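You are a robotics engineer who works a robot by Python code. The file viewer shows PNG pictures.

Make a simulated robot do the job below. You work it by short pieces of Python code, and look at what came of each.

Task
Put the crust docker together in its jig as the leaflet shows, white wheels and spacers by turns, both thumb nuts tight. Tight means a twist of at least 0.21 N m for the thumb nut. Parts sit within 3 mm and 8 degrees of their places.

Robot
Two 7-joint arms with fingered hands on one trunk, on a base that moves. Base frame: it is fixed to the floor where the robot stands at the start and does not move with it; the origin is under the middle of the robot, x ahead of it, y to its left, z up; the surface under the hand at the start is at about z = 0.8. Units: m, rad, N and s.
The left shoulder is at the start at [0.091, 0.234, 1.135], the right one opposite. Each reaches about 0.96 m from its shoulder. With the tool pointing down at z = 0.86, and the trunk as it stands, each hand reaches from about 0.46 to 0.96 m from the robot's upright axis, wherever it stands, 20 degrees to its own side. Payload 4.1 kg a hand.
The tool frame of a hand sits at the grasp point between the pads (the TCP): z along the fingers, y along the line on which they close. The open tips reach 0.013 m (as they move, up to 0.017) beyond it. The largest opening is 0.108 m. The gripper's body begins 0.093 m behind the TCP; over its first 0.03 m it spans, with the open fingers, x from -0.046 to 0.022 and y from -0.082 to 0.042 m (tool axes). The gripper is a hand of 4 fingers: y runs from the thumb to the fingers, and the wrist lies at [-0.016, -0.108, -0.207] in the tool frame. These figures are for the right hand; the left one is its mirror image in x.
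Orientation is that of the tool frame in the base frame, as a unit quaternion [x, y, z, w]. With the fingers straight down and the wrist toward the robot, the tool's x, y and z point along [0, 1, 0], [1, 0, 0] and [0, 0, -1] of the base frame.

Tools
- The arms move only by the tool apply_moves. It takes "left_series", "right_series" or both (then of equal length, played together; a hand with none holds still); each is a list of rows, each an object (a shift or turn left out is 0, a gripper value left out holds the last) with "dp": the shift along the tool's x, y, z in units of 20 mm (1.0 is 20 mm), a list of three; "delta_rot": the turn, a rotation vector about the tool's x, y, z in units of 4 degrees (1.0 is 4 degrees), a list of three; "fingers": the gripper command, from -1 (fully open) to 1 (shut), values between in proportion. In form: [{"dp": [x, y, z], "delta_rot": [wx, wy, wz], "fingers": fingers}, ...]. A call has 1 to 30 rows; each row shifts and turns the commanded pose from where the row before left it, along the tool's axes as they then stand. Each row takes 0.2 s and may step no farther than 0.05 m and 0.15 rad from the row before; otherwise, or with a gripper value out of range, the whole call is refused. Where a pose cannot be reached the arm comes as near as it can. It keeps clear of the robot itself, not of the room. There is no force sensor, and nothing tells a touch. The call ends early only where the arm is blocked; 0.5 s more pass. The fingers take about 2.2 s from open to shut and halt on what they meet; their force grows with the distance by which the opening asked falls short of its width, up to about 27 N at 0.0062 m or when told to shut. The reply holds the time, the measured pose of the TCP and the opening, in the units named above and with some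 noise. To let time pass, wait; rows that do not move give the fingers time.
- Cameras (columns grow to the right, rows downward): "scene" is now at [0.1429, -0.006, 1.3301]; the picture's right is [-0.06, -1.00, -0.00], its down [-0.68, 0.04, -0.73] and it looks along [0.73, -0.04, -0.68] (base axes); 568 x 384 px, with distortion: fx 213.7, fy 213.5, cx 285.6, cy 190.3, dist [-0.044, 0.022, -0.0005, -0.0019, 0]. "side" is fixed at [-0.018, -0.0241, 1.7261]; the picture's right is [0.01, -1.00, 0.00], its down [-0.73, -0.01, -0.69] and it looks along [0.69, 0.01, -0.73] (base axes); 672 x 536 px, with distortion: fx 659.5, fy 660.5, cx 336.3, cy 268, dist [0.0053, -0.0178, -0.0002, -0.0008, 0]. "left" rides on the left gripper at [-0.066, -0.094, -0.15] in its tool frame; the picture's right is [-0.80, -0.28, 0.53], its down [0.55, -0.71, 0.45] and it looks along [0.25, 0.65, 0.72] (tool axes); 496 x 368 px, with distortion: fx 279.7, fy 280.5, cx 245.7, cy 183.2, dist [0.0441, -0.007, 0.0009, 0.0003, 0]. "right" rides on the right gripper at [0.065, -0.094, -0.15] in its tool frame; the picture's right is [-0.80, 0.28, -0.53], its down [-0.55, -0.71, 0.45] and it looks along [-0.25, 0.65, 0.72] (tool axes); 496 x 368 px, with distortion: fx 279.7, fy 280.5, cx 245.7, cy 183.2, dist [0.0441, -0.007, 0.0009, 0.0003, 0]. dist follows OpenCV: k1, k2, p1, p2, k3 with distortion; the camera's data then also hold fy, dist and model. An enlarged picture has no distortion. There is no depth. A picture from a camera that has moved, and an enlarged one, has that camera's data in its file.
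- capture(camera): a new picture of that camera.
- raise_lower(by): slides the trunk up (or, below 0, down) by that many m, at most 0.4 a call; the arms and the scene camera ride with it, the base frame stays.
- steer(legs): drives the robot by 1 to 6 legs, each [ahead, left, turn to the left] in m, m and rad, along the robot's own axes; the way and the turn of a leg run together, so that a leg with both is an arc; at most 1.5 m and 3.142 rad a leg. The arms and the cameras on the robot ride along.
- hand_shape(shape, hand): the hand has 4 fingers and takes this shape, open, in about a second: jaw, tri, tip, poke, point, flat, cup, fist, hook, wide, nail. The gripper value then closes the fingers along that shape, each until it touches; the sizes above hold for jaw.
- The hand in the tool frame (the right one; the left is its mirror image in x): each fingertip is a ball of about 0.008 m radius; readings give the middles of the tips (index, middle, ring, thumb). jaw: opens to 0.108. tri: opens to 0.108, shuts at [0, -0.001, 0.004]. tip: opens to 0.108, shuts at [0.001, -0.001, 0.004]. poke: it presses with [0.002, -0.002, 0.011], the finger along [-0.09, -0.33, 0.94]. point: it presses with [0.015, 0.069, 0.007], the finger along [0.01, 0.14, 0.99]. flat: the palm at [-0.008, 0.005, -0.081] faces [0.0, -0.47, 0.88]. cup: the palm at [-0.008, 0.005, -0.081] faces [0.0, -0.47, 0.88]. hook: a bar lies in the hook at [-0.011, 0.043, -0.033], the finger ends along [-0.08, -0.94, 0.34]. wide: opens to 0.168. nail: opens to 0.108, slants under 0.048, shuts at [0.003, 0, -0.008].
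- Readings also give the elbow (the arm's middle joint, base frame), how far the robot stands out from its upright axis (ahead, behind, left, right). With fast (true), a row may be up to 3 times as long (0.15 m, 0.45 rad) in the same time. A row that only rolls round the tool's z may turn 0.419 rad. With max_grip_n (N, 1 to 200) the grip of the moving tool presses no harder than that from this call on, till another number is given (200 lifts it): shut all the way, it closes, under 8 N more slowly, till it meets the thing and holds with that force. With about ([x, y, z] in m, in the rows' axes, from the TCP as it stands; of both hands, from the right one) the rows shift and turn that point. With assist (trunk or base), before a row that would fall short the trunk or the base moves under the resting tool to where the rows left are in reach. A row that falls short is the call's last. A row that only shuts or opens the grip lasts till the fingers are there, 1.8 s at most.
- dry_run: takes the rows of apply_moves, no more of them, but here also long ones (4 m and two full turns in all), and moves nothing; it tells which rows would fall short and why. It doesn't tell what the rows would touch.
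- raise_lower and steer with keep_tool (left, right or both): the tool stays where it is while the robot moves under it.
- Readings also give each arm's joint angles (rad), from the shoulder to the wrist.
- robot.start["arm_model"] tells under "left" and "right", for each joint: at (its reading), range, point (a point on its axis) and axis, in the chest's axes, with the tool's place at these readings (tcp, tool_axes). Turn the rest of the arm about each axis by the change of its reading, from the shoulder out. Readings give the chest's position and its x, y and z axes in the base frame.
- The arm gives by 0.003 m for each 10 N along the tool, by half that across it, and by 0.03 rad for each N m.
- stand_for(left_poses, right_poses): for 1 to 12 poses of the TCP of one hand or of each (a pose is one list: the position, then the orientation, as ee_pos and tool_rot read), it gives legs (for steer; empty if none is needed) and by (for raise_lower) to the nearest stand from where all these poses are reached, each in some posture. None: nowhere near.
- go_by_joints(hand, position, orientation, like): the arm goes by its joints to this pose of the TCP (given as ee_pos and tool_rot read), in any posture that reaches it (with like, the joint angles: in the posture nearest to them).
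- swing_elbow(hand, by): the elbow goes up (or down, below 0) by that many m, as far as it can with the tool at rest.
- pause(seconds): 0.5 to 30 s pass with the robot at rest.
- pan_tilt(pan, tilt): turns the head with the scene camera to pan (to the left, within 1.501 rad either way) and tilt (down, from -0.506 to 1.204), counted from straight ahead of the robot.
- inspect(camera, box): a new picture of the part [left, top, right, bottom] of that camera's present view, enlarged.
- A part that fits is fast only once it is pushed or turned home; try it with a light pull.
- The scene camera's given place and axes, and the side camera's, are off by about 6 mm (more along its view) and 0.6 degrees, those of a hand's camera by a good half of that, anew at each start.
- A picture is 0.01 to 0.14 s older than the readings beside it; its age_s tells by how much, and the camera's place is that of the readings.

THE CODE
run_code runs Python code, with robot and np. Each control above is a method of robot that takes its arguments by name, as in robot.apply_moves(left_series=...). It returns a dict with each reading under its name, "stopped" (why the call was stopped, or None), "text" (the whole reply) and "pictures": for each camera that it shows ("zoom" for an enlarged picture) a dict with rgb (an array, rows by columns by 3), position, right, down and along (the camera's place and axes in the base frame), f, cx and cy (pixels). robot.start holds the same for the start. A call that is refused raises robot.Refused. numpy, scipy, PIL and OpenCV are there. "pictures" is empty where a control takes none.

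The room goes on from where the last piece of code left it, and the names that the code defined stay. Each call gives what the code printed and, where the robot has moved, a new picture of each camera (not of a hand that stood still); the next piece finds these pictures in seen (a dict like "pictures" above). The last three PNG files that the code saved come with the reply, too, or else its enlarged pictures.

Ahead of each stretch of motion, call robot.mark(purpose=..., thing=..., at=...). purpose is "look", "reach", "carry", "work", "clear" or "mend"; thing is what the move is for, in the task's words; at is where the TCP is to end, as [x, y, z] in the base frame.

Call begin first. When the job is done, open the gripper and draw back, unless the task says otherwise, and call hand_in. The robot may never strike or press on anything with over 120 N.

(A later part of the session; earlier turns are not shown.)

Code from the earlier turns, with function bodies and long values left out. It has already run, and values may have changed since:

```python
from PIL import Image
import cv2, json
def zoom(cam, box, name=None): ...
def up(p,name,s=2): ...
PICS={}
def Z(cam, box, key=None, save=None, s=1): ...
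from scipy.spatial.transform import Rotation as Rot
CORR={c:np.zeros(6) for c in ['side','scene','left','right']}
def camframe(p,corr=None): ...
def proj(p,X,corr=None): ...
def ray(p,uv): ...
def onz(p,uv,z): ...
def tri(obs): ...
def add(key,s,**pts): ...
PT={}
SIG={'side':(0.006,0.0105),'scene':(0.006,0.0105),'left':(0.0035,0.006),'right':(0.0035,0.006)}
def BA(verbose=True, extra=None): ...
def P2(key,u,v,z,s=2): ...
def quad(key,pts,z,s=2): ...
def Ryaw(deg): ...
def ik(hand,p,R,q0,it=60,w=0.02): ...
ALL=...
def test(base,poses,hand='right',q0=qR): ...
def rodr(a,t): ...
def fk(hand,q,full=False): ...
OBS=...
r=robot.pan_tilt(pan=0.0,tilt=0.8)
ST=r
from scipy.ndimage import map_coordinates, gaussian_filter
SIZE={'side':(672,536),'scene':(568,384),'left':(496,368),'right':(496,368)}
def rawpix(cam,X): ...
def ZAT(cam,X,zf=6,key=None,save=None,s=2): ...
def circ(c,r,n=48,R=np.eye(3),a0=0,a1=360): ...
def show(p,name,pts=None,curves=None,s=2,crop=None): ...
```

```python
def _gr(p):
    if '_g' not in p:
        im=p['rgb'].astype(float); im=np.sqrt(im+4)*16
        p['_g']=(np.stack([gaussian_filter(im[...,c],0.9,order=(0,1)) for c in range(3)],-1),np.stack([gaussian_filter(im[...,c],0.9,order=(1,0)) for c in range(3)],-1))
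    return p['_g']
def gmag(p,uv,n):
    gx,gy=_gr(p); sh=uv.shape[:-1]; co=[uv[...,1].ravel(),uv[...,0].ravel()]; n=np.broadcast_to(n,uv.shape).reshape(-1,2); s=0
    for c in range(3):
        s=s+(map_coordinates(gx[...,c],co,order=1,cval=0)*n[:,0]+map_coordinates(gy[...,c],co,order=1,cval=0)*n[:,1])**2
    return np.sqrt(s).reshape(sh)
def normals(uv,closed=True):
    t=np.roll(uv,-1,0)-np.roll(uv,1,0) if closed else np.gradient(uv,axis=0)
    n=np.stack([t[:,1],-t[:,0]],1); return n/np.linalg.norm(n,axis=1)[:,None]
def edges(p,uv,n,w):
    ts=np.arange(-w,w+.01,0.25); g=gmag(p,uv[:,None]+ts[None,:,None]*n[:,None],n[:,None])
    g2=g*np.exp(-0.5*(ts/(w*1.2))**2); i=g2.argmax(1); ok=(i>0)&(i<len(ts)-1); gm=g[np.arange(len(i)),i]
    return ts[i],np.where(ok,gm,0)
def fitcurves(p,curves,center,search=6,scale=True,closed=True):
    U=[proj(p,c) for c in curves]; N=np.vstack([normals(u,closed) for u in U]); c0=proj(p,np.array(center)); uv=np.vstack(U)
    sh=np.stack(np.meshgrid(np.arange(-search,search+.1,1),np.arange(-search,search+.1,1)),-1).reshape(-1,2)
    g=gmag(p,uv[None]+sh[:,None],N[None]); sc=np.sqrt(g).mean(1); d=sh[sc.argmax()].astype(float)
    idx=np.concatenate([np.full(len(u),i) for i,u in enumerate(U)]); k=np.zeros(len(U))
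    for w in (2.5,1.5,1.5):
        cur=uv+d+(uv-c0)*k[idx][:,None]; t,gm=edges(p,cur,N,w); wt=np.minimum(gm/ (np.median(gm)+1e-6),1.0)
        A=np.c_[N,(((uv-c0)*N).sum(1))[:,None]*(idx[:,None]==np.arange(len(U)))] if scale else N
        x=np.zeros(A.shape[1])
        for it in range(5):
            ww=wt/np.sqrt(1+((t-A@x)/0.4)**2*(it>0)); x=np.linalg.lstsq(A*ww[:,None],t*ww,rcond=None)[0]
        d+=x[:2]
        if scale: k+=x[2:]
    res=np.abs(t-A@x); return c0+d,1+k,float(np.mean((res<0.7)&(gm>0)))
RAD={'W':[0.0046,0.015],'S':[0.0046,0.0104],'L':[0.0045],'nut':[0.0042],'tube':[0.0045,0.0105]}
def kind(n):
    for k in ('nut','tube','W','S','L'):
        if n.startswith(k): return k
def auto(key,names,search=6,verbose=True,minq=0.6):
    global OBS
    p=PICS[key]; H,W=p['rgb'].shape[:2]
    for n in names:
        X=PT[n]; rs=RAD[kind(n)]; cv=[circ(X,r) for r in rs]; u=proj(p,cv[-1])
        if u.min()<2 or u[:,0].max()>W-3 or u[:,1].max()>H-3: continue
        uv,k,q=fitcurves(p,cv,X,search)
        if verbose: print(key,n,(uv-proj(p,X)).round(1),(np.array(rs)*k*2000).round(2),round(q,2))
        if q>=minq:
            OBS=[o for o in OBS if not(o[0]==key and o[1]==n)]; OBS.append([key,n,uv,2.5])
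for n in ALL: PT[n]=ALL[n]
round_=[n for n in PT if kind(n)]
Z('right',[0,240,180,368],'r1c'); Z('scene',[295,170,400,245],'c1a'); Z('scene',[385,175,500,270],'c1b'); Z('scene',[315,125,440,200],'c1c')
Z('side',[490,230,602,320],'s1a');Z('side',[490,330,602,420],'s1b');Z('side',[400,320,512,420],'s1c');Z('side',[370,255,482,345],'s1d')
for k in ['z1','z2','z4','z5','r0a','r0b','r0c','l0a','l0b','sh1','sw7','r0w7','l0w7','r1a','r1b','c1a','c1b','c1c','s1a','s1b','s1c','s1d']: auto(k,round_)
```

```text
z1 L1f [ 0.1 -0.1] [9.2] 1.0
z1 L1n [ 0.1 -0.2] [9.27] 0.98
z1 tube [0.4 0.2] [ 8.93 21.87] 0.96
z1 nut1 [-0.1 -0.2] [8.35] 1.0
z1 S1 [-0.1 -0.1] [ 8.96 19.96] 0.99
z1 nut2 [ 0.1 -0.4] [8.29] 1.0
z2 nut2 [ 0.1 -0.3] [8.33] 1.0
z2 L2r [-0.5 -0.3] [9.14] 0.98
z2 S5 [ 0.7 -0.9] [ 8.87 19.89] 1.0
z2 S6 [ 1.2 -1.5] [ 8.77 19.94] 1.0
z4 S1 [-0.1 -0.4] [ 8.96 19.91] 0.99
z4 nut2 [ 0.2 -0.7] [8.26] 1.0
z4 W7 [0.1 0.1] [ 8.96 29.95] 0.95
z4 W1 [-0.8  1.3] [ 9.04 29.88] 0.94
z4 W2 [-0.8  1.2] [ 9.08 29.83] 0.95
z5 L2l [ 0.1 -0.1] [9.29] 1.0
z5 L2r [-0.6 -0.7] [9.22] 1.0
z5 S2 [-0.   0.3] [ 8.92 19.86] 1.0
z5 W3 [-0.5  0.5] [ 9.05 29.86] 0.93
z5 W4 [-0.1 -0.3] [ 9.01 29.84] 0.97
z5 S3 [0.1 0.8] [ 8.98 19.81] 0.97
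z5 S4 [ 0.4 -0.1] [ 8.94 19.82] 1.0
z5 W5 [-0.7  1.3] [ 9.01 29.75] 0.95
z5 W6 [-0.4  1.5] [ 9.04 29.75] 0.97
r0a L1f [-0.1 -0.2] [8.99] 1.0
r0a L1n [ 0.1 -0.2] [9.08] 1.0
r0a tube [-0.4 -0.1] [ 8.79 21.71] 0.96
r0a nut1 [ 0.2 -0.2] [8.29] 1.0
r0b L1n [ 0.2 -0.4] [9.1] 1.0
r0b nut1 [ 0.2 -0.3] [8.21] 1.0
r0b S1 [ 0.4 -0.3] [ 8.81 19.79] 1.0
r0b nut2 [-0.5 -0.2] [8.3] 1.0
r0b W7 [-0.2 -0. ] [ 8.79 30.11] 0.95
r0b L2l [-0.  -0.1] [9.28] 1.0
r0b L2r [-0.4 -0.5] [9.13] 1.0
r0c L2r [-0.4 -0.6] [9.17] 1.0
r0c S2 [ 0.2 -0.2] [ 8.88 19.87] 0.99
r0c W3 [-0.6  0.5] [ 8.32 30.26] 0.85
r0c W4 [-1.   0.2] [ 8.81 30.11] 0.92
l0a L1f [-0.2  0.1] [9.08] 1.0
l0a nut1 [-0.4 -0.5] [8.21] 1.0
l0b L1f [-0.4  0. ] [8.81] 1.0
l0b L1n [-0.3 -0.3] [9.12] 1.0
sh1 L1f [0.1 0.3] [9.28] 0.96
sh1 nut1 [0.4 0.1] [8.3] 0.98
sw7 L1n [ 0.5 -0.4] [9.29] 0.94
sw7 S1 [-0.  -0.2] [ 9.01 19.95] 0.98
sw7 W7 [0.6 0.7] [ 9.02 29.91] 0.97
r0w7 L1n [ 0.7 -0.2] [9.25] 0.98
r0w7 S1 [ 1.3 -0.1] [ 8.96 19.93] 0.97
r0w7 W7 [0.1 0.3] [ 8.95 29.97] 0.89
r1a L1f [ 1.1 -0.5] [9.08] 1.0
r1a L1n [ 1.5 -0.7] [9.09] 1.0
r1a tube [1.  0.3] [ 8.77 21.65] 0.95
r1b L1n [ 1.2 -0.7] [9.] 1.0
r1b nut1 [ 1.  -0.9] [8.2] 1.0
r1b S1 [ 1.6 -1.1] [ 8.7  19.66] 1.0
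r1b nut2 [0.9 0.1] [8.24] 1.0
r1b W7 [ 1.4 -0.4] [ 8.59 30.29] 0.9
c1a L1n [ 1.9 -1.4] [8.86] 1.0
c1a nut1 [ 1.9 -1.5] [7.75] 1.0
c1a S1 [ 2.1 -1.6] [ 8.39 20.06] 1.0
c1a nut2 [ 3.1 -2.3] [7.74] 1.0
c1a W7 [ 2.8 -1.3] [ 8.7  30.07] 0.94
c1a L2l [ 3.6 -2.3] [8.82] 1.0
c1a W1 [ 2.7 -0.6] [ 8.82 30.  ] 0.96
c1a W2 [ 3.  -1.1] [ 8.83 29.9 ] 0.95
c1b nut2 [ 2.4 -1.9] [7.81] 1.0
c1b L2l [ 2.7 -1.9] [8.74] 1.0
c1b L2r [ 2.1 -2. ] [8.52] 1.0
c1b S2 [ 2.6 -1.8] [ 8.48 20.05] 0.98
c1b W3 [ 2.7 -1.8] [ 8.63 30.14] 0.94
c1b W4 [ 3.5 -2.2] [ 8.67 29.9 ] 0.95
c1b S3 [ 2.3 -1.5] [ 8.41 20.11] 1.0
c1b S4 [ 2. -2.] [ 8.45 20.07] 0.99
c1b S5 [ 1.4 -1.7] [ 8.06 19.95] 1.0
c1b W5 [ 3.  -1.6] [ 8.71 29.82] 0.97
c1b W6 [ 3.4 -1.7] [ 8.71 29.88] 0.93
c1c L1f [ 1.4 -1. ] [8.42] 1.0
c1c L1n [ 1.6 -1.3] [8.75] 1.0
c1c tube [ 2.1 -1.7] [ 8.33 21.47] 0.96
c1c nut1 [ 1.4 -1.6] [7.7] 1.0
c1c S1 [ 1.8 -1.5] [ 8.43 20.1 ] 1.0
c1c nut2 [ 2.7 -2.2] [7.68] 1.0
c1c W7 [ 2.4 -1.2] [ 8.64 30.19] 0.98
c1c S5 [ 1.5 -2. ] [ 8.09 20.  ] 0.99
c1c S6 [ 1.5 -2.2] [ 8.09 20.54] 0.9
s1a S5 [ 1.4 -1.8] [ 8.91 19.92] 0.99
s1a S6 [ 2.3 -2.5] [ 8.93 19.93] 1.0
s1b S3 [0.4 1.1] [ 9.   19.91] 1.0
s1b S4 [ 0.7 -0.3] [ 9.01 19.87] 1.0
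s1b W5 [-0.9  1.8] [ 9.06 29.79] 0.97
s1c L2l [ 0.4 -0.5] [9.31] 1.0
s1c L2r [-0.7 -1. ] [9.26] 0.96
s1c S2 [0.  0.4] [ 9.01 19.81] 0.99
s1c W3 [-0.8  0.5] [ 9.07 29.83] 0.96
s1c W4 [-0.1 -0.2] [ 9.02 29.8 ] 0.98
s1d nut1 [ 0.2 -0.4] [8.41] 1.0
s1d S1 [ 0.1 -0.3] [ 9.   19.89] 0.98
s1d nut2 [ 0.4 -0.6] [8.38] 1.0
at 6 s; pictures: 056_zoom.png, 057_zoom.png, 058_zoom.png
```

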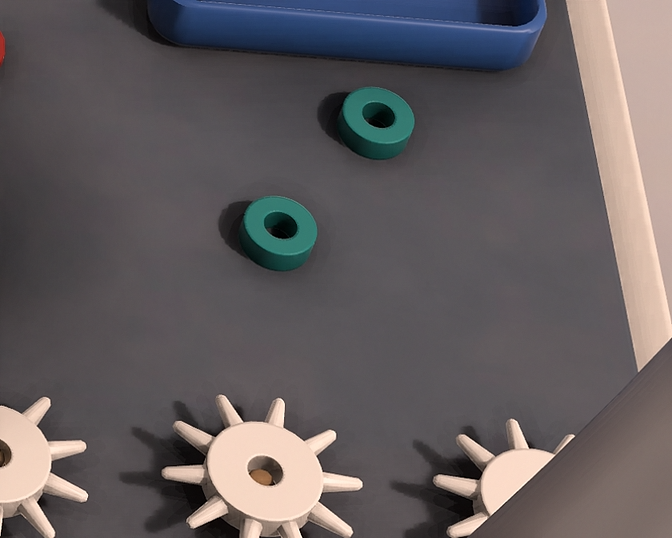

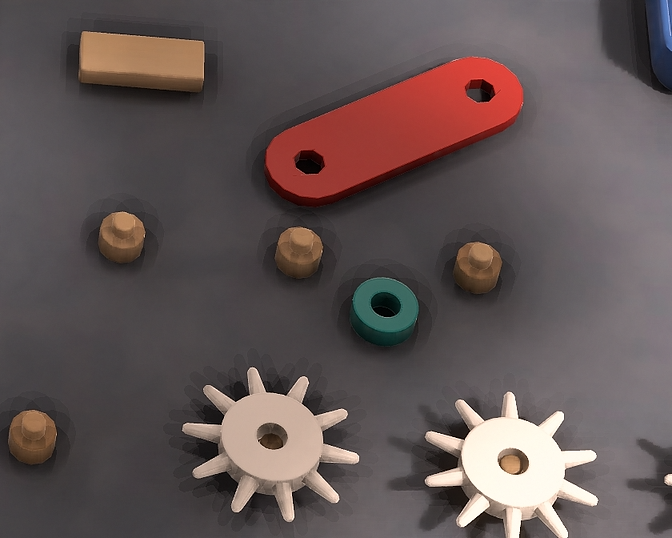

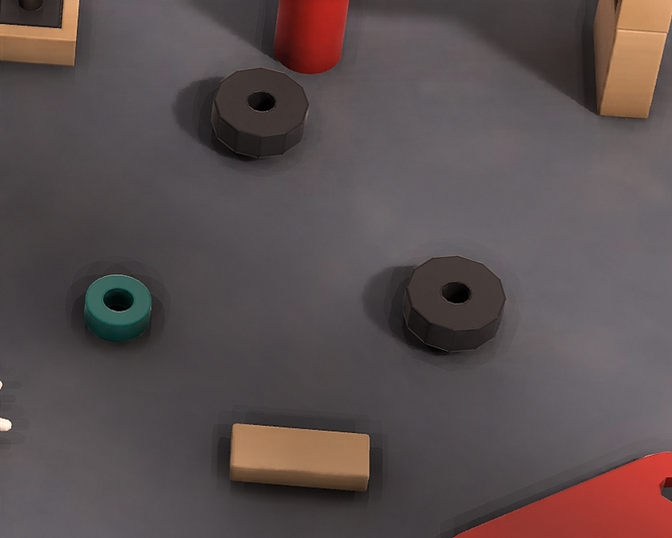

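```python
from scipy.sparse import lil_matrix
from collections import defaultdict
STC={}
def stid(p): return (p['cam'],)+tuple(np.round(p['position'],4))+tuple(np.round(p['along'],4))
def camframe(p,corr=None):
    c=CORR[p['cam']]+STC.get(stid(p),0) if corr is None else corr
    if '_R0' not in p:
        R0_=np.array([p['right'],p['down'],p['along']],float).T; u,_,vt=np.linalg.svd(R0_); p['_R0']=u@vt
    R_=p['_R0']; a=np.linalg.norm(c[3:])
    return np.array(p['position'])+R_@c[:3], R_@(rodr(c[3:]/a,a) if a>0 else np.eye(3))
SSIG={'side':(1e-5,1e-5),'scene':(0.0007,0.0015),'left':(0.0003,0.0012),'right':(0.0003,0.0012)}
LEVEL=[['S1','S2','S3','S4','S5','S6'],['W1','W2','W3','W4','W5','W6'],['L1f','L1n','L2l','L2r'],['nut1','nut2'],['rodA','rodB'],['peg1','peg3','peg4','peg5','peg6'],
 ['jig_fl','jig_fr','jig_nl','jig_nr']+[f'P{i}_{c}' for i in (1,2) for c in('fl','fr','nl','nr')],[f'h{i}_{c}' for i in 'AB' for c in('fl','fr','nl','nr')]]
PRIOR=[]  # (name, axis-or-None, value, sigma)
def BA(verbose=True,only=None):
    by=defaultdict(list)
    for k,n,uv,w in OBS: by[n].append((k,uv,w))
    names=[n for n in by if len({stid(PICS[k]) for k,_,_ in by[n]})>1]
    cams=list(CORR); sts=sorted({stid(PICS[k]) for n in names for k,_,_ in by[n]}); si={s:i for i,s in enumerate(sts)}; ni={n:i for i,n in enumerate(names)}
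    X0=np.array([PT[n] if n in PT else tri([(PICS[k],uv) for k,uv,_ in by[n]]) for n in names])
    o1=24; o2=24+6*len(sts)
    x0=np.concatenate([CORR[c] for c in cams]+[STC.get(s,np.zeros(6)) for s in sts]+[X0.ravel()])
    bypic=defaultdict(list)
    for i,n in enumerate(names):
        for k,uv,w in by[n]: bypic[k].append((i,uv,w))
    bp={k:(np.array([a[0] for a in v]),np.array([a[1] for a in v]),np.array([a[2] for a in v]),si[stid(PICS[k])],cams.index(PICS[k]['cam'])) for k,v in bypic.items()}
    sig=np.concatenate([np.repeat(SIG[c],3) for c in cams]+[np.repeat(SSIG[s[0]],3) for s in sts])
    lv=[[ni[n] for n in g if n in ni] for g in LEVEL]
    x=x0.copy()
    for it in range(8):
        H=np.zeros((len(x),len(x))); g=np.zeros(len(x)); X=x[o2:].reshape(-1,3)
        for k,(idx,uv,w,s,c) in bp.items():
            p=PICS[k]; cc=x[6*c:6*c+6]+x[o1+6*s:o1+6*s+6]; u0=proj(p,X[idx],cc); e=u0-uv
            Jc=np.stack([(proj(p,X[idx],cc+1e-6*np.eye(6)[j])-u0)/1e-6 for j in range(6)],-1)
            Jx=np.stack([(proj(p,X[idx]+1e-6*np.eye(3)[j],cc)-u0)/1e-6 for j in range(3)],-1)
            for m,i in enumerate(idx):
                ww=w[m]**2/np.sqrt(1+(w[m]**2*e[m]@e[m])/2)
                ii=np.r_[6*c:6*c+6,o1+6*s:o1+6*s+6,o2+3*i:o2+3*i+3]; J=np.c_[Jc[m],Jc[m],Jx[m]]
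                H[np.ix_(ii,ii)]+=ww*J.T@J; g[ii]+=ww*J.T@e[m]
        H[np.arange(o2),np.arange(o2)]+=1/sig**2; g[:o2]+=x[:o2]/sig**2
        for grp in lv:
            if len(grp)<2: continue
            ii=o2+3*np.array(grp)+2; M=(np.eye(len(ii))-1/len(ii))/0.0002**2; H[np.ix_(ii,ii)]+=M; g[ii]+=M@x[ii]
        for n,ax,val,sg in PRIOR:
            if n in ni: i=o2+3*ni[n]+ax; H[i,i]+=1/sg**2; g[i]+=(x[i]-val)/sg**2
        x=x-np.linalg.solve(H+1e-3*np.eye(len(x)),g)
    sd=np.sqrt(np.diag(np.linalg.inv(H+1e-3*np.eye(len(x)))))
    for i,c in enumerate(cams): CORR[c]=x[6*i:6*i+6].copy()
    for s,i in si.items(): STC[s]=x[o1+6*i:o1+6*i+6].copy()
    for n,v in zip(names,x[o2:].reshape(-1,3)): PT[n]=v
    for i,c in enumerate(cams): print(c,(CORR[c][:3]*1000).round(2),np.degrees(CORR[c][3:]).round(3),'sd',(sd[6*i:6*i+3]*1000).round(2),np.degrees(sd[6*i+3:6*i+6]).round(3))
    if verbose:
        for n in names:
            if only is None or n in only: print(n,PT[n],(sd[o2+3*ni[n]:o2+3*ni[n]+3]*1000).round(1),'maxres',round(max(float(np.linalg.norm(proj(PICS[k],PT[n])-uv)) for k,uv,_ in by[n]),1))
add('l1a',2,P1_fl=(78,578),P1_fr=(155,564),P1_nr=(179,657),P1_nl=(97,671),P2_fl=(317,526),P2_fr=(405,510),P2_nr=(441,610),P2_nl=(346,626),jig_fr=(919,144),forkF_l=(743,324),forkF_r=(838,302))
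add('r1a',2,rodA=(447,93),rodB=(657,290),matfl=(333,182),hA_fl=(325,296),hA_nl=(250,349),hA_fr=(403,364),hA_nr=(329,419),hB_fl=(494,448),hB_nl=(425,507),hB_fr=(568,513),hB_nr=(502,575))
BA()
```

```text
side [ 1.43  0.04 -0.54] [ 0.139 -0.248 -0.165] sd [2.31 2.49 2.72] [0.117 0.135 0.126]
scene [ 4.85  1.79 -0.72] [ 0.188 -0.032  0.35 ] sd [1.87 2.09 2.02] [0.115 0.145 0.139]
left [-0.49  2.02  3.33] [ 0.223  0.074 -0.033] sd [1.95 2.13 2.2 ] [0.162 0.169 0.145]
right [ 1.13 -0.33 -3.55] [-0.264 -0.005 -0.027] sd [2.23 2.02 2.19] [0.146 0.166 0.134]
rodA [ 0.8764 -0.014   0.9514] [3.1 2.4 2.6] maxres 1.0
rodB [ 0.8701 -0.0831  0.9515] [3.1 2.4 2.6] maxres 0.5
hA_nl [0.8621 0.0025 0.8241] [3.1 2.4 2.8] maxres 2.6
hA_nr [ 0.8596 -0.0281  0.8241] [3.1 2.4 2.8] maxres 2.0
hA_fr [ 0.8912 -0.0306  0.824 ] [3.3 2.4 2.8] maxres 1.4
hB_nl [ 0.8558 -0.0666  0.8241] [3.1 2.4 2.8] maxres 1.8
hB_fl [ 0.8874 -0.0692  0.824 ] [3.3 2.5 2.8] maxres 0.5
hB_fr [ 0.8851 -0.0998  0.824 ] [3.3 2.5 2.8] maxres 0.9
hB_nr [ 0.8532 -0.0968  0.824 ] [3.1 2.4 2.8] maxres 0.9
matfl [0.9404 0.0302 0.8105] [3.6 2.5 3. ] maxres 1.1
hA_fl [0.8933 0.0004 0.824 ] [3.3 2.4 2.8] maxres 1.0
W7 [ 0.7027 -0.0479  0.8273] [2.6 2.1 2.7] maxres 0.5
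peg3 [ 0.6311 -0.092   0.8225] [2.5 2.1 2.8] maxres 0.4
peg4 [ 0.6263 -0.1464  0.8225] [2.5 2.1 2.8] maxres 0.4
peg5 [ 0.6213 -0.2009  0.8225] [2.5 2.2 2.8] maxres 0.8
peg6 [ 0.6167 -0.2554  0.8225] [2.6 2.3 2.8] maxres 0.6
L2l [ 0.6549 -0.2077  0.8166] [2.6 2.2 2.8] maxres 0.5
peg1 [0.6404 0.0167 0.8225] [2.4 2.  2.8] maxres 0.5
jig_fr [0.7199 0.1338 0.8278] [2.6 2.1 2.7] maxres 0.8
jig_nr [0.6011 0.1428 0.8278] [2.3 2.  2.7] maxres 3.0
P1_fl [0.6905 0.3562 0.8278] [2.6 2.4 2.7] maxres 1.3
P1_fr [0.6884 0.3351 0.8279] [2.5 2.3 2.7] maxres 1.3
P1_nr [0.6673 0.336  0.8278] [2.5 2.3 2.7] maxres 2.6
P1_nl [0.6696 0.3578 0.8278] [2.5 2.4 2.7] maxres 0.7
W3 [ 0.5476 -0.1846  0.8274] [2.3 2.1 2.7] maxres 0.8
jig_fl [0.7428 0.3911 0.8278] [2.8 2.5 2.7] maxres 0.5
jig_nl [0.6236 0.4007 0.8278] [2.5 2.4 2.7] maxres 0.9
P2_fl [0.6851 0.2918 0.8278] [2.5 2.3 2.7] maxres 2.4
P2_fr [0.6827 0.2707 0.8278] [2.5 2.2 2.7] maxres 0.3
P2_nr [0.6614 0.2718 0.8278] [2.4 2.2 2.7] maxres 2.1
P2_nl [0.6639 0.2935 0.8278] [2.5 2.2 2.7] maxres 0.9
L1f [ 0.8405 -0.0185  0.8166] [3.1 2.3 2.8] maxres 0.5
forkF_l [0.685  0.1895 0.8921] [2.4 2.1 2.7] maxres 0.8
forkF_r [0.6836 0.1738 0.8925] [2.4 2.1 2.6] maxres 0.2
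forkN_l [0.65   0.1937 0.8885] [2.4 2.1 2.9] maxres 0.4
plate_nb [0.8543 0.177  0.8159] [4.7 2.6 4.8] maxres 0.7
plate_nt [0.8579 0.1786 0.8658] [5.1 2.6 4.9] maxres 1.2
plate_ft [1.0313 0.1621 0.8691] [7.5 2.9 5.5] maxres 0.1
leaf_b [0.6573 0.5063 0.8097] [5.6 4.9 7. ] maxres 0.4
leaf_t [0.7984 0.4831 1.0733] [10.7  6.9  8.5] maxres 0.4
W4 [ 0.5404 -0.2539  0.8273] [2.4 2.2 2.7] maxres 0.4
S2 [ 0.5997 -0.2249  0.8195] [2.4 2.2 2.8] maxres 0.2
L2r [ 0.6841 -0.2653  0.8166] [2.7 2.4 2.8] maxres 1.9
nut2 [ 0.7492 -0.207   0.8267] [2.8 2.4 2.8] maxres 0.4
tube [ 0.8635 -0.1723  0.9168] [3.1 2.5 2.6] maxres 0.8
L1n [ 0.7783 -0.0364  0.8166] [2.8 2.2 2.8] maxres 0.2
nut1 [ 0.8264 -0.1539  0.8268] [3.1 2.4 2.8] maxres 0.4
S1 [ 0.7508 -0.1068  0.8195] [2.8 2.2 2.8] maxres 0.3
S5 [ 0.8272 -0.3653  0.8195] [3.3 2.8 2.8] maxres 0.2
S6 [ 0.8833 -0.3699  0.8195] [3.6 2.9 2.8] maxres 0.2
W1 [0.5648 0.0229 0.8274] [2.2 1.9 2.7] maxres 0.1
W2 [ 0.5589 -0.0465  0.8274] [2.2 1.9 2.7] maxres 0.1
S3 [ 0.6193 -0.3456  0.8195] [2.7 2.5 2.8] maxres 0.1
S4 [ 0.6576 -0.3806  0.8195] [2.8 2.6 2.8] maxres 0.1
W5 [ 0.5361 -0.324   0.8273] [2.4 2.4 2.7] maxres 0.1
W6 [ 0.529  -0.3936  0.8274] [2.5 2.5 2.7] maxres 0.1
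at 6 s; pictures: none, as the robot has not moved
```

```python
MOUNT={'right':(np.array([0.065,-0.094,-0.15]),),'left':(np.array([-0.066,-0.094,-0.15]),)}
def pose(r,hand='right'): return np.array(r[hand+'_ee_pos']),Rot.from_quat(r[hand+'_tool_rot']).as_matrix()
# nominal mount from readings
for r_,pk in ((robot.start,robot.start['pictures']['right']),(ST,PICS['r1a'])):
    t,R=pose(r_); Rc=np.array([pk['right'],pk['down'],pk['along']]).T
    print(R.T@(pk['position']-t)); print(R.T@Rc)
def sphere_outline(p,c,r,n=48):
    o,R=camframe(p); d=c-o; D=np.linalg.norm(d); d/=D; a=np.cross(d,R[:,1]); a/=np.linalg.norm(a); b=np.cross(d,a)
    t=np.linspace(0,2*np.pi,n,endpoint=False); return c-d*r*r/D+r*np.sqrt(1-(r/D)**2)*(np.cos(t)[:,None]*a+np.sin(t)[:,None]*b)
t,R=pose(ST); tips=t+np.array(ST['right_fingertips'])@R.T
p=ZAT('right',tips[:3],6,'rf1'); show(p,'a.png',None,[sphere_outline(p,c,0.008) for c in tips])
p=ZAT('right',tips[3:],6,'rf2'); show(p,'b.png',None,[sphere_outline(p,c,0.008) for c in tips])
p=ZAT('scene',tips,6,'cf2'); show(p,'c.png',None,[sphere_outline(p,c,0.008) for c in tips])
```

```text
[ 0.0652 -0.0943 -0.1485]
[[-0.7997 -0.5474 -0.2467]
 [ 0.2837 -0.7066  0.6483]
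 [-0.5292  0.4485  0.7203]]
[ 0.0647 -0.0946 -0.1497]
[[-0.7976 -0.5494 -0.2489]
 [ 0.2841 -0.7063  0.6484]
 [-0.532   0.4465  0.7195]]
at 6 s; pictures: a.png, b.png, c.png
```

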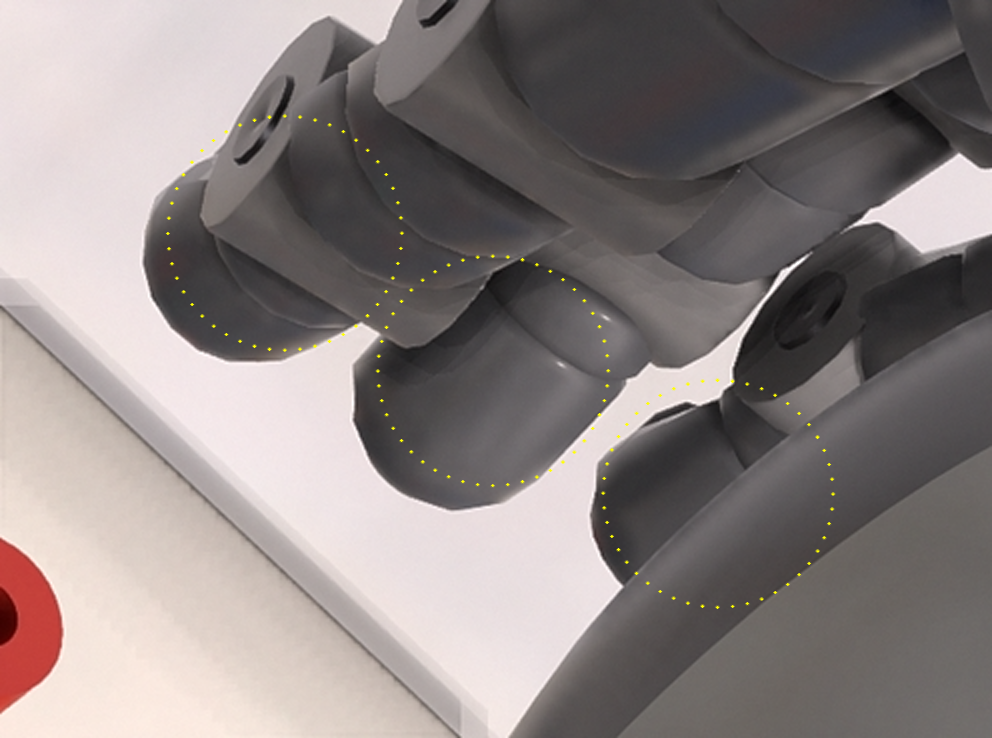

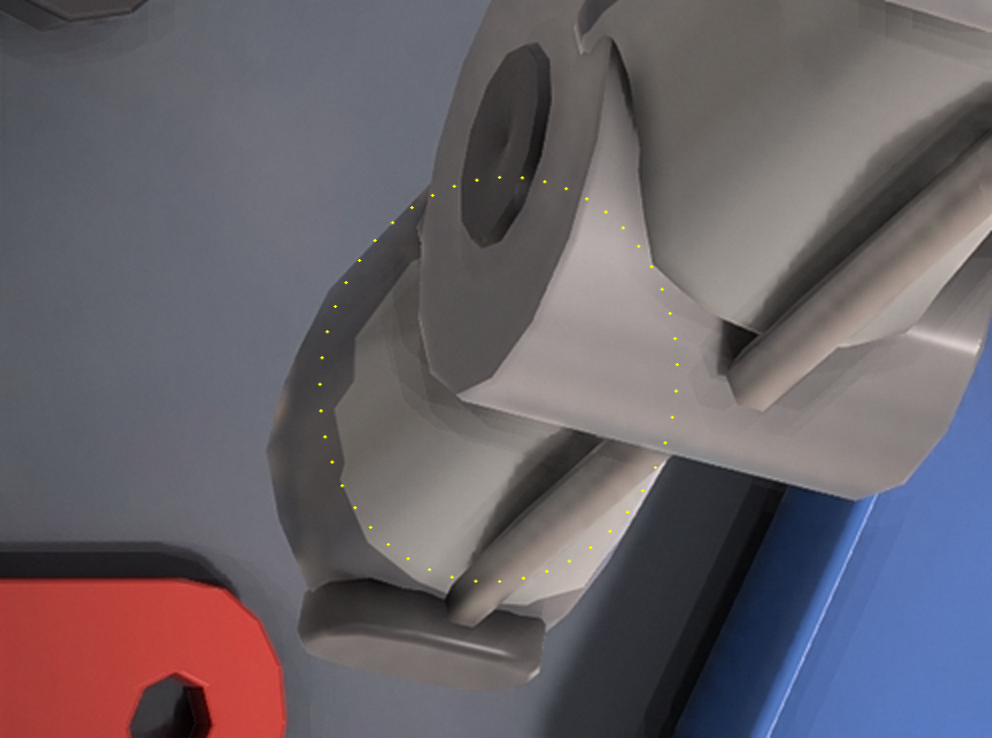

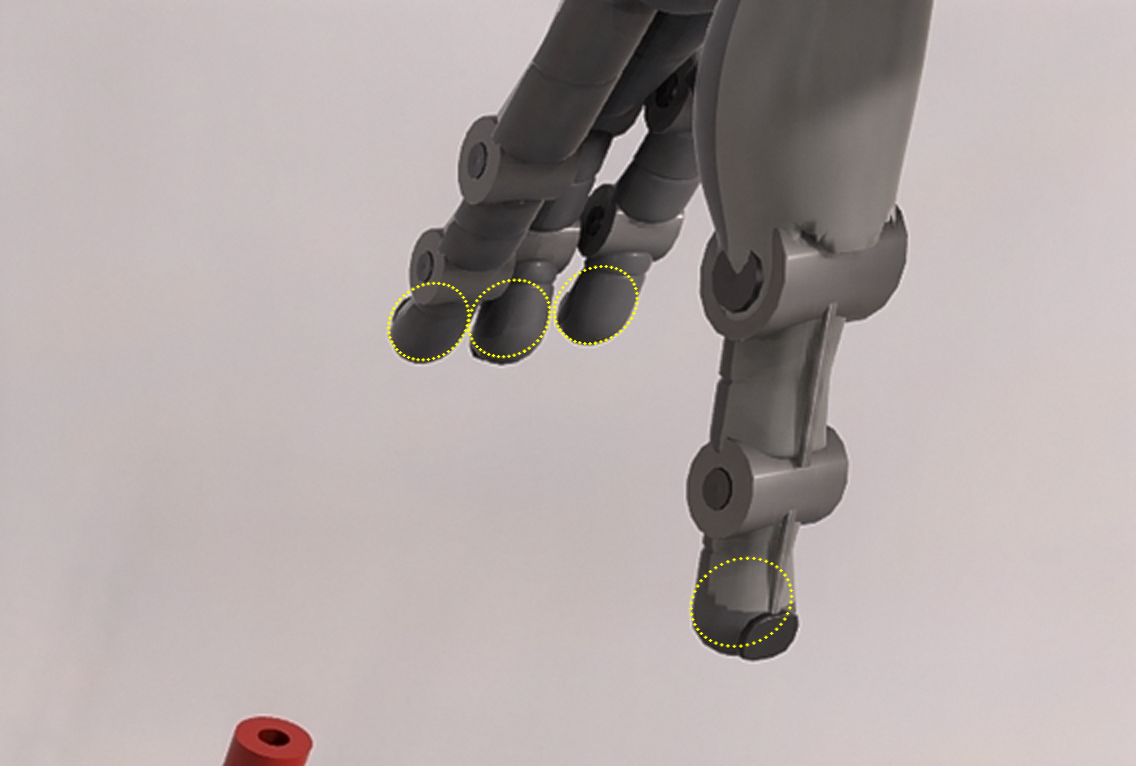

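```python
CMD={h:pose(ST,h) for h in('left','right')}
GAP={'left':0.108,'right':0.108}
def fval(w): return float(np.clip(1-2*w/0.108,-1,1))
def dense(start,wps,blend=0.04):
    P=[np.array(start[0],float)]+[np.array(w[0],float) for w in wps]; Rs=[start[1]]
    for w in wps: Rs.append(Rs[-1] if len(w)<2 or w[1] is None else (Ryaw(w[1]) if np.isscalar(w[1]) else w[1]))
    n=len(P)-1; Ls=[max(np.linalg.norm(P[i+1]-P[i]),1e-6) for i in range(n)]
    b=[0]+[min(blend if len(wps[i-1])<3 else wps[i-1][2],Ls[i-1]*(0.5 if i>1 else 0.7),Ls[i]*(0.5 if i<n-1 else 0.7)) for i in range(1,n)]+[0]
    def lin(u):
        i=min(int(u),n-1); return P[i]+(P[i+1]-P[i])*(u-i)
    us=[];ps=[]
    for i in range(n):
        u0=i+b[i]/Ls[i]; u1=i+1-b[i+1]/Ls[i]
        for u in np.linspace(u0,u1,60): us.append(u); ps.append(lin(u))
        if i<n-1 and b[i+1]>0:
            u2=i+1+b[i+1]/Ls[i+1]
            for t in np.linspace(0,1,40)[1:-1]:
                ps.append((1-t)**2*lin(u1)+2*t*(1-t)*P[i+1]+t*t*lin(u2)); us.append((1-t)**2*u1+2*t*(1-t)*(i+1)+t*t*u2)
    us=np.array(us); ps=np.array(ps)
    rv=[Rot.from_matrix(Rs[i+1]@Rs[i].T).as_rotvec() for i in range(n)]
    def Rat(u):
        i=min(int(u),n-1); return Rot.from_rotvec(rv[i]*(u-i)).as_matrix()@Rs[i]
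    ang=np.interp(us,np.arange(n+1),np.r_[0,np.cumsum([np.linalg.norm(v) for v in rv])])
    ds=np.maximum(np.linalg.norm(np.diff(ps,axis=0),axis=1),np.diff(ang)*0.047/0.14)+1e-9
    return np.r_[0,np.cumsum(ds)],ps,us,Rat
def timing(S,v,acc,n=None):
    s=np.linspace(0,S,801); sm=(s[1:]+s[:-1])/2; vel=np.minimum(v,np.minimum(np.sqrt(2*acc*sm),np.sqrt(2*acc*0.8*(S-sm))))
    t=np.r_[0,np.cumsum(np.diff(s)/vel)]; N=max(int(np.ceil(t[-1])),1,n or 0)
    return np.interp(np.linspace(0,t[-1],N+1)[1:],t,s)
def plan(hand,wps,v=0.046,acc=0.016,blend=0.04,gap=None,gspan=(0,0.7),n=None,start=None,g0=None):
    st=start or CMD[hand]; s,ps,us,Rat=dense(st,wps,blend); out=[]; ss=timing(s[-1],v,acc,n); g0=GAP[hand] if g0 is None else g0
    for k,x in enumerate(ss):
        f=np.clip(((k+1)/len(ss)-gspan[0])/(gspan[1]-gspan[0]),0,1)
        out.append((np.array([np.interp(x,s,ps[:,j]) for j in range(3)]),Rat(np.interp(x,s,us)),g0 if gap is None else g0+(gap-g0)*f))
    return out
def torows(hand,seq):
    p,R=CMD[hand]; rows=[]; g=GAP[hand]
    for q,Q,w in seq:
        row={'dp':[float(a) for a in R.T@(q-p)/0.02],'delta_rot':[float(a) for a in np.degrees(Rot.from_matrix(R.T@Q).as_rotvec())/4]}
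        if abs(w-g)>1e-9: row['fingers']=fval(w)
        rows.append(row); p,R,g=q,Q,w
    return rows
def yawof(R): return np.degrees(np.arctan2(R[1,1],R[0,1]))
def report(r,hands=('right',)):
    for h in hands:
        p,R=pose(r,h); print(h,'t',r['clock'],'pos',p,'err mm',((p-CMD[h][0])*1000).round(1),'rot err',np.degrees(Rot.from_matrix(R@CMD[h][1].T).as_rotvec()).round(2),'yaw %.1f'%yawof(R),'gap',r[h+'_finger_gap'],'q',r[h+'_joint angles'],'STOPPED '+str(r['stopped']) if r['stopped'] else '')
def run(right=None,left=None,dry=False,quiet=False,**kw):
    global ST
    seqs={h:list(s) for h,s in(('right',right),('left',left)) if s}; N=max(len(s) for s in seqs.values())
    for s in seqs.values(): s+= [s[-1]]*(N-len(s))
    if dry:
        r=robot.dry_run(**{h+'_series':torows(h,s[:30]) for h,s in seqs.items()}); print(N,'rows:',r['text']); return r
    for i in range(0,N,30):
        r=robot.apply_moves(**{h+'_series':torows(h,s[i:i+30]) for h,s in seqs.items()},**kw)
        for h,s in seqs.items(): CMD[h]=s[i:i+30][-1][:2]; GAP[h]=s[i:i+30][-1][2]
        ST=r
        if r['stopped']: print(r['text']); report(r,list(seqs)); raise RuntimeError('stopped')
    if not quiet: report(r,list(seqs))
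    return r
rodA=np.array([0.8765,-0.0139,0.9514])
sR=plan('right',[((rodA[0]-0.01,rodA[1]-0.005,1.04),-20),((rodA[0],rodA[1],0.985),-20)],gap=0.05)
sL=plan('left',[((0.58,0.42,1.05),-10),((0.55,0.55,1.0),-20)],blend=0.08)
r=run(sR,sL,dry=True)
print(r.keys())
```

```text
11 rows: every row is in reach
left fingertips at the last pose, as now bent (base frame): [[0.603, 0.521, 0.996], [0.609, 0.539, 0.996], [0.617, 0.555, 1.0], [0.494, 0.578, 0.998]]
right fingertips at the last pose, as now bent (base frame): [[0.935, -0.025, 0.982], [0.929, -0.043, 0.982], [0.923, -0.06, 0.986], [0.815, 0.001, 0.984]]
dict_keys(['stopped', 'text', 'every row is in reach', 'left fingertips at the last pose, as now bent (base frame)', 'right fingertips at the last pose, as now bent (base frame)', 'pictures'])
at 6 s; pictures: scene, side
```

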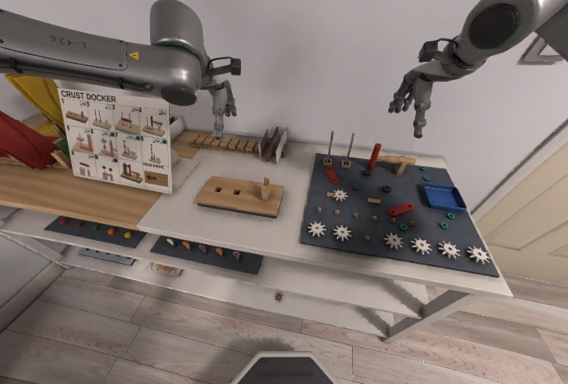

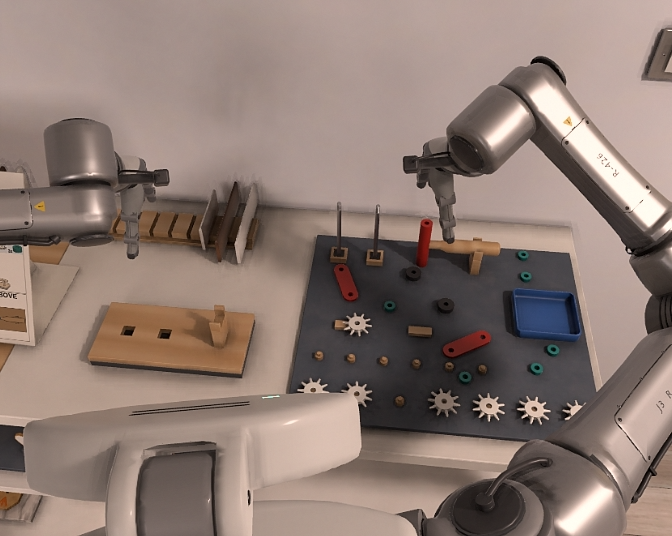

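```python
robot.mark(purpose="reach", thing="first rod", at=[0.8765,-0.0139,0.915])
r=run(sR,sL)
print(r['right_fingertips'])
def shots(tag,names,cam='right',zf=3.0):
    ks=[]
    todo=list(names); W,H=SIZE[cam]
    uv={n:u for n,u in zip(todo,rawpix(cam,np.array([PT[n] for n in todo])))}
    todo=[n for n in todo if 8<uv[n][0]<W-8 and 8<uv[n][1]<H-8]
    for n in todo:
        k=f'{tag}_{n}'; ZAT(cam,PT[n],zf,k); ks.append((k,n))
    return ks
p=ZAT('right',[PT['rodA'],PT['hA_nl'],PT['hB_nr'],PT['L1f']],2.5,'r2a'); show(p,'a.png',PT)
p=ZAT('left',[PT['P1_fl'],PT['P2_nr']],2.5,'l2a'); show(p,'b.png',PT)
```

```text
right t 9.5 pos [ 0.8743 -0.0127  0.9868] err mm [-2.2  1.2  1.8] rot err [-0.09 -0.07  0.05] yaw -20.0 gap 0.0507 q [1.363, 0.684, -0.798, 1.236, -2.395, 1.66, -2.061] 
left t 9.5 pos [0.5502 0.5497 1.0012] err mm [ 0.2 -0.3  1.2] rot err [-0.13  0.19 -0.2 ] yaw -20.2 gap 0.1076 q [1.693, 1.916, -1.698, 2.224, 1.712, -0.759, 0.166] 
[[0.0079, 0.0324, 0.0036], [-0.0097, 0.0338, 0.0041], [-0.0276, 0.033, -0.0001], [-0.0032, -0.0325, 0.003]]
at 10 s; pictures: scene, right, left, side, a.png, b.png
```

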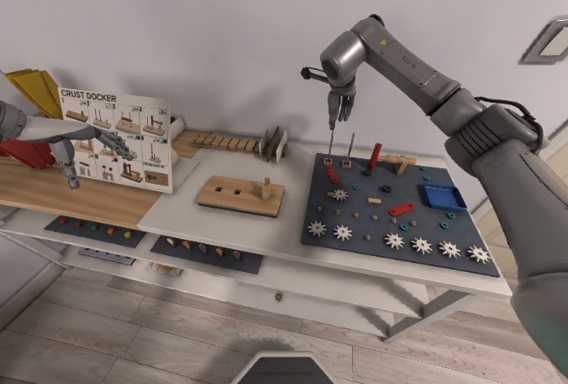

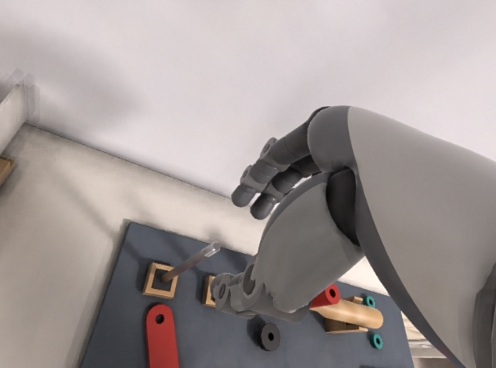

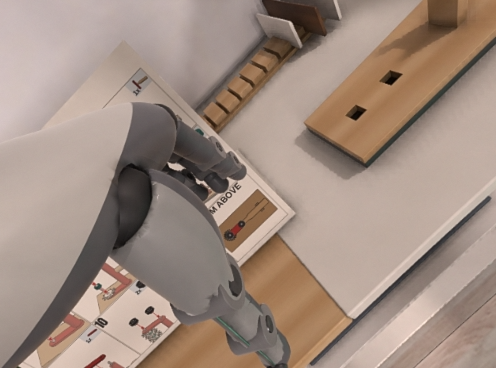

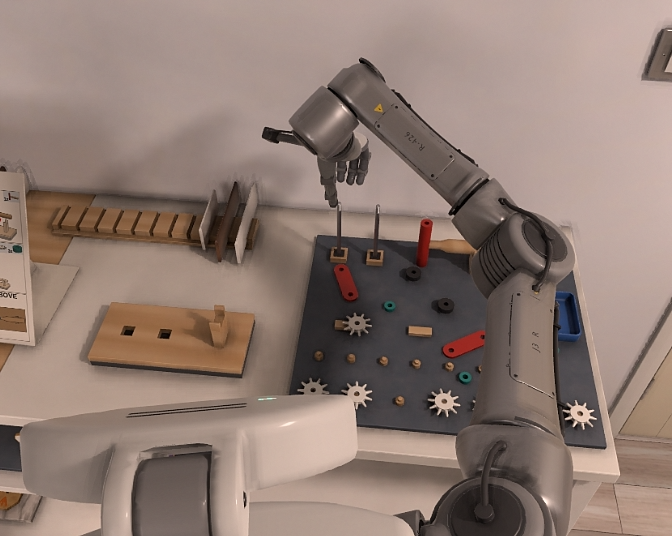

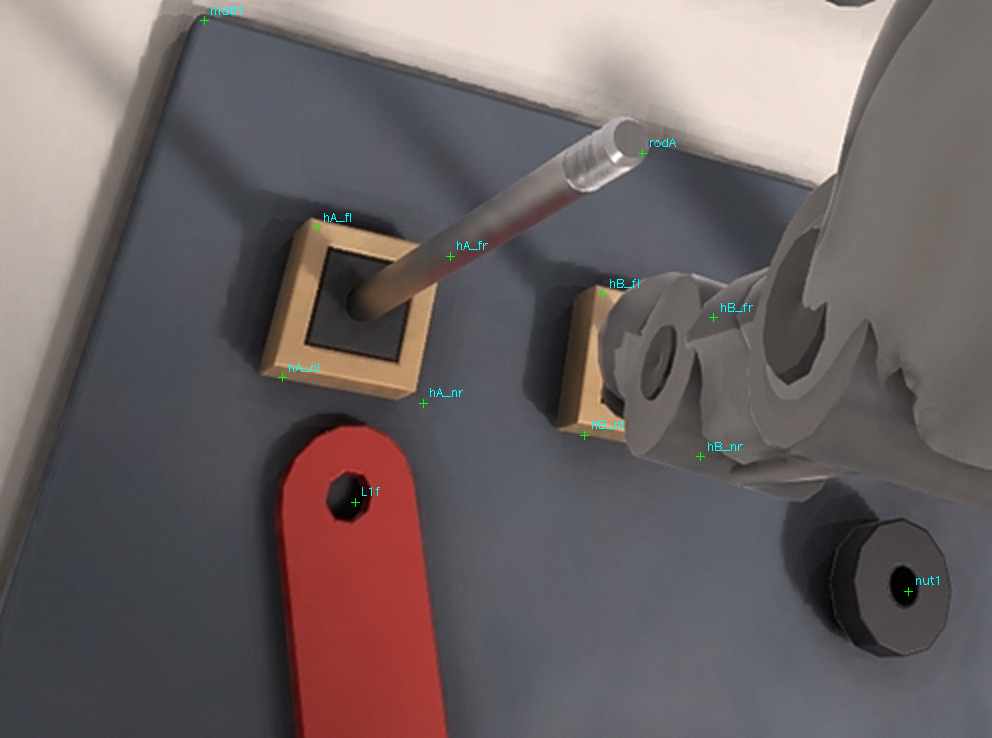

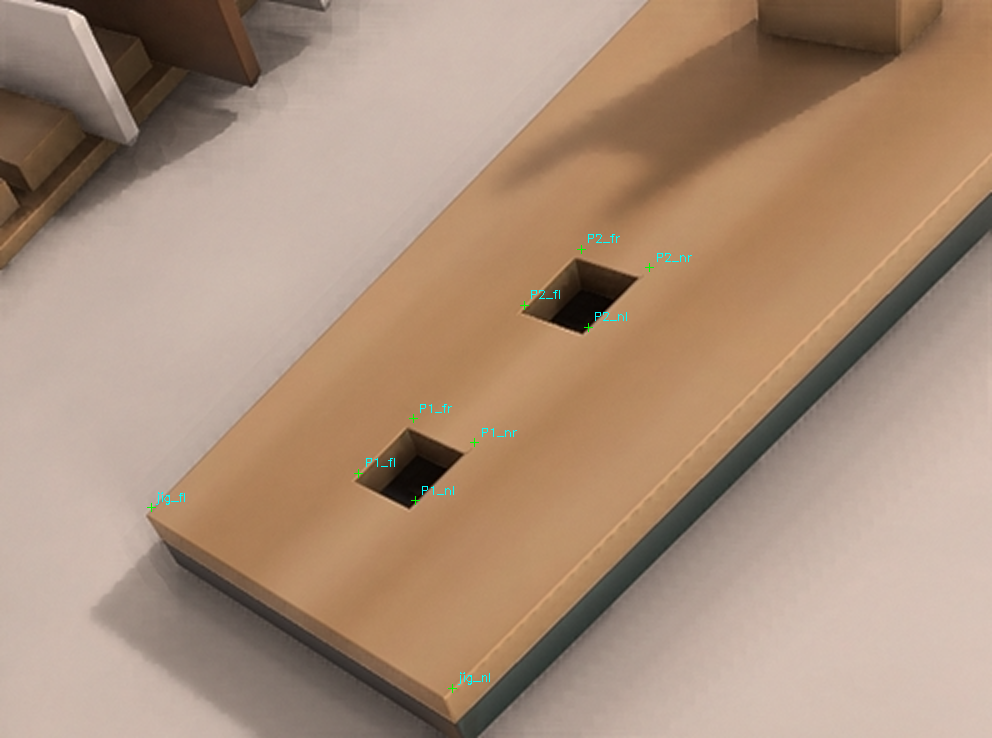

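```python
add('r2a',2,rodA=(630,137),matfl=(200,14),hA_fl=(313,218),hA_nl=(276,367),hA_nr=(416,393),hB_fl=(599,285),hB_nl=(578,425))
add('l2a',2,P1_fl=(355,481),P1_fr=(408,427),P1_nr=(468,451),P1_nl=(410,509),P2_fl=(521,313),P2_fr=(576,257),P2_nr=(642,277),P2_nl=(583,335),jig_fl=(146,515),jig_nl=(446,697))
auto('r2a',['L1f','nut1'],9)
p=Z('right',[290,262,414,354],'r2b'); auto('r2b',['tube','S5','S6'],12); show(p,'a.png',PT)
BA(only=['rodA','rodB','L1f','L1n','P1_fl','P1_nr','matfl','S1','W3','S6'])
print({k[0]:(v[:3]*1000).round(2).tolist()+np.degrees(v[3:]).round(2).tolist() for k,v in STC.items()})
t,R=pose(ST); print(R.T@(PICS['r2a']['position']-t))
tips=t+np.array(ST['right_fingertips'])@R.T
p=ZAT('side',list(tips)+[PT['rodA']],6,'sf2'); show(p,'b.png',PT,[sphere_outline(p,c,0.008) for c in tips])
p=ZAT('right',tips[:2],5,'rf3'); show(p,'c.png',None,[sphere_outline(p,c,0.008) for c in tips])
```

```text
r2a L1f [-2.9 -2.6] [9.25] 1.0
r2a nut1 [-2.3 -2.6] [8.31] 1.0
r2b tube [-3.3 -4.2] [ 8.94 21.9 ] 0.94
r2b S5 [-0.2 -2.3] [ 8.78 20.04] 0.95
r2b S6 [ 0.1 -2.1] [ 8.7  19.96] 0.85
side [ 1.9  -1.73 -2.08] [ 0.073 -0.257 -0.131] sd [1.99 2.09 2.09] [0.084 0.079 0.068]
scene [ 4.63  1.06 -0.52] [ 0.141 -0.019  0.387] sd [1.68 1.94 1.91] [0.099 0.105 0.097]
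left [-1.25  0.99  5.09] [0.219 0.131 0.004] sd [1.54 1.65 1.76] [0.117 0.125 0.091]
right [ 2.9  -0.54 -1.52] [-0.288 -0.16   0.027] sd [1.59 1.44 1.66] [0.096 0.078 0.084]
rodA [ 0.8799 -0.0142  0.9492] [1.1 1.1 2.3] maxres 1.1
rodB [ 0.8733 -0.0838  0.9493] [1.2 1.1 2.3] maxres 0.6
matfl [0.9432 0.0301 0.8083] [1.4 1.1 2.5] maxres 1.0
P1_fl [0.6927 0.3575 0.8257] [1.2 1.3 2.3] maxres 1.3
P1_nr [0.6695 0.3373 0.8257] [1.2 1.3 2.3] maxres 2.6
W3 [ 0.549  -0.1854  0.8254] [1.3 1.2 2.3] maxres 0.8
L1f [ 0.8428 -0.0187  0.8147] [1.2 1.1 2.3] maxres 0.4
L1n [ 0.7804 -0.0367  0.8146] [1.2 1.1 2.3] maxres 0.2
S1 [ 0.7528 -0.1074  0.8175] [1.2 1.1 2.3] maxres 0.3
S6 [ 0.8854 -0.3714  0.8175] [1.4 1.2 2.3] maxres 0.2
{'left': [0.01, -0.04, -0.03, 0.02, 0.01, -0.01], 'right': [-0.01, 0.04, 0.05, 0.0, -0.04, -0.01], 'scene': [-0.21, 0.19, 0.2, 0.0, -0.02, 0.05], 'side': [0.0, -0.0, -0.0, 0.0, -0.0, -0.0]}
[ 0.0649 -0.0933 -0.1499]
at 10 s; pictures: a.png, b.png, c.png
```

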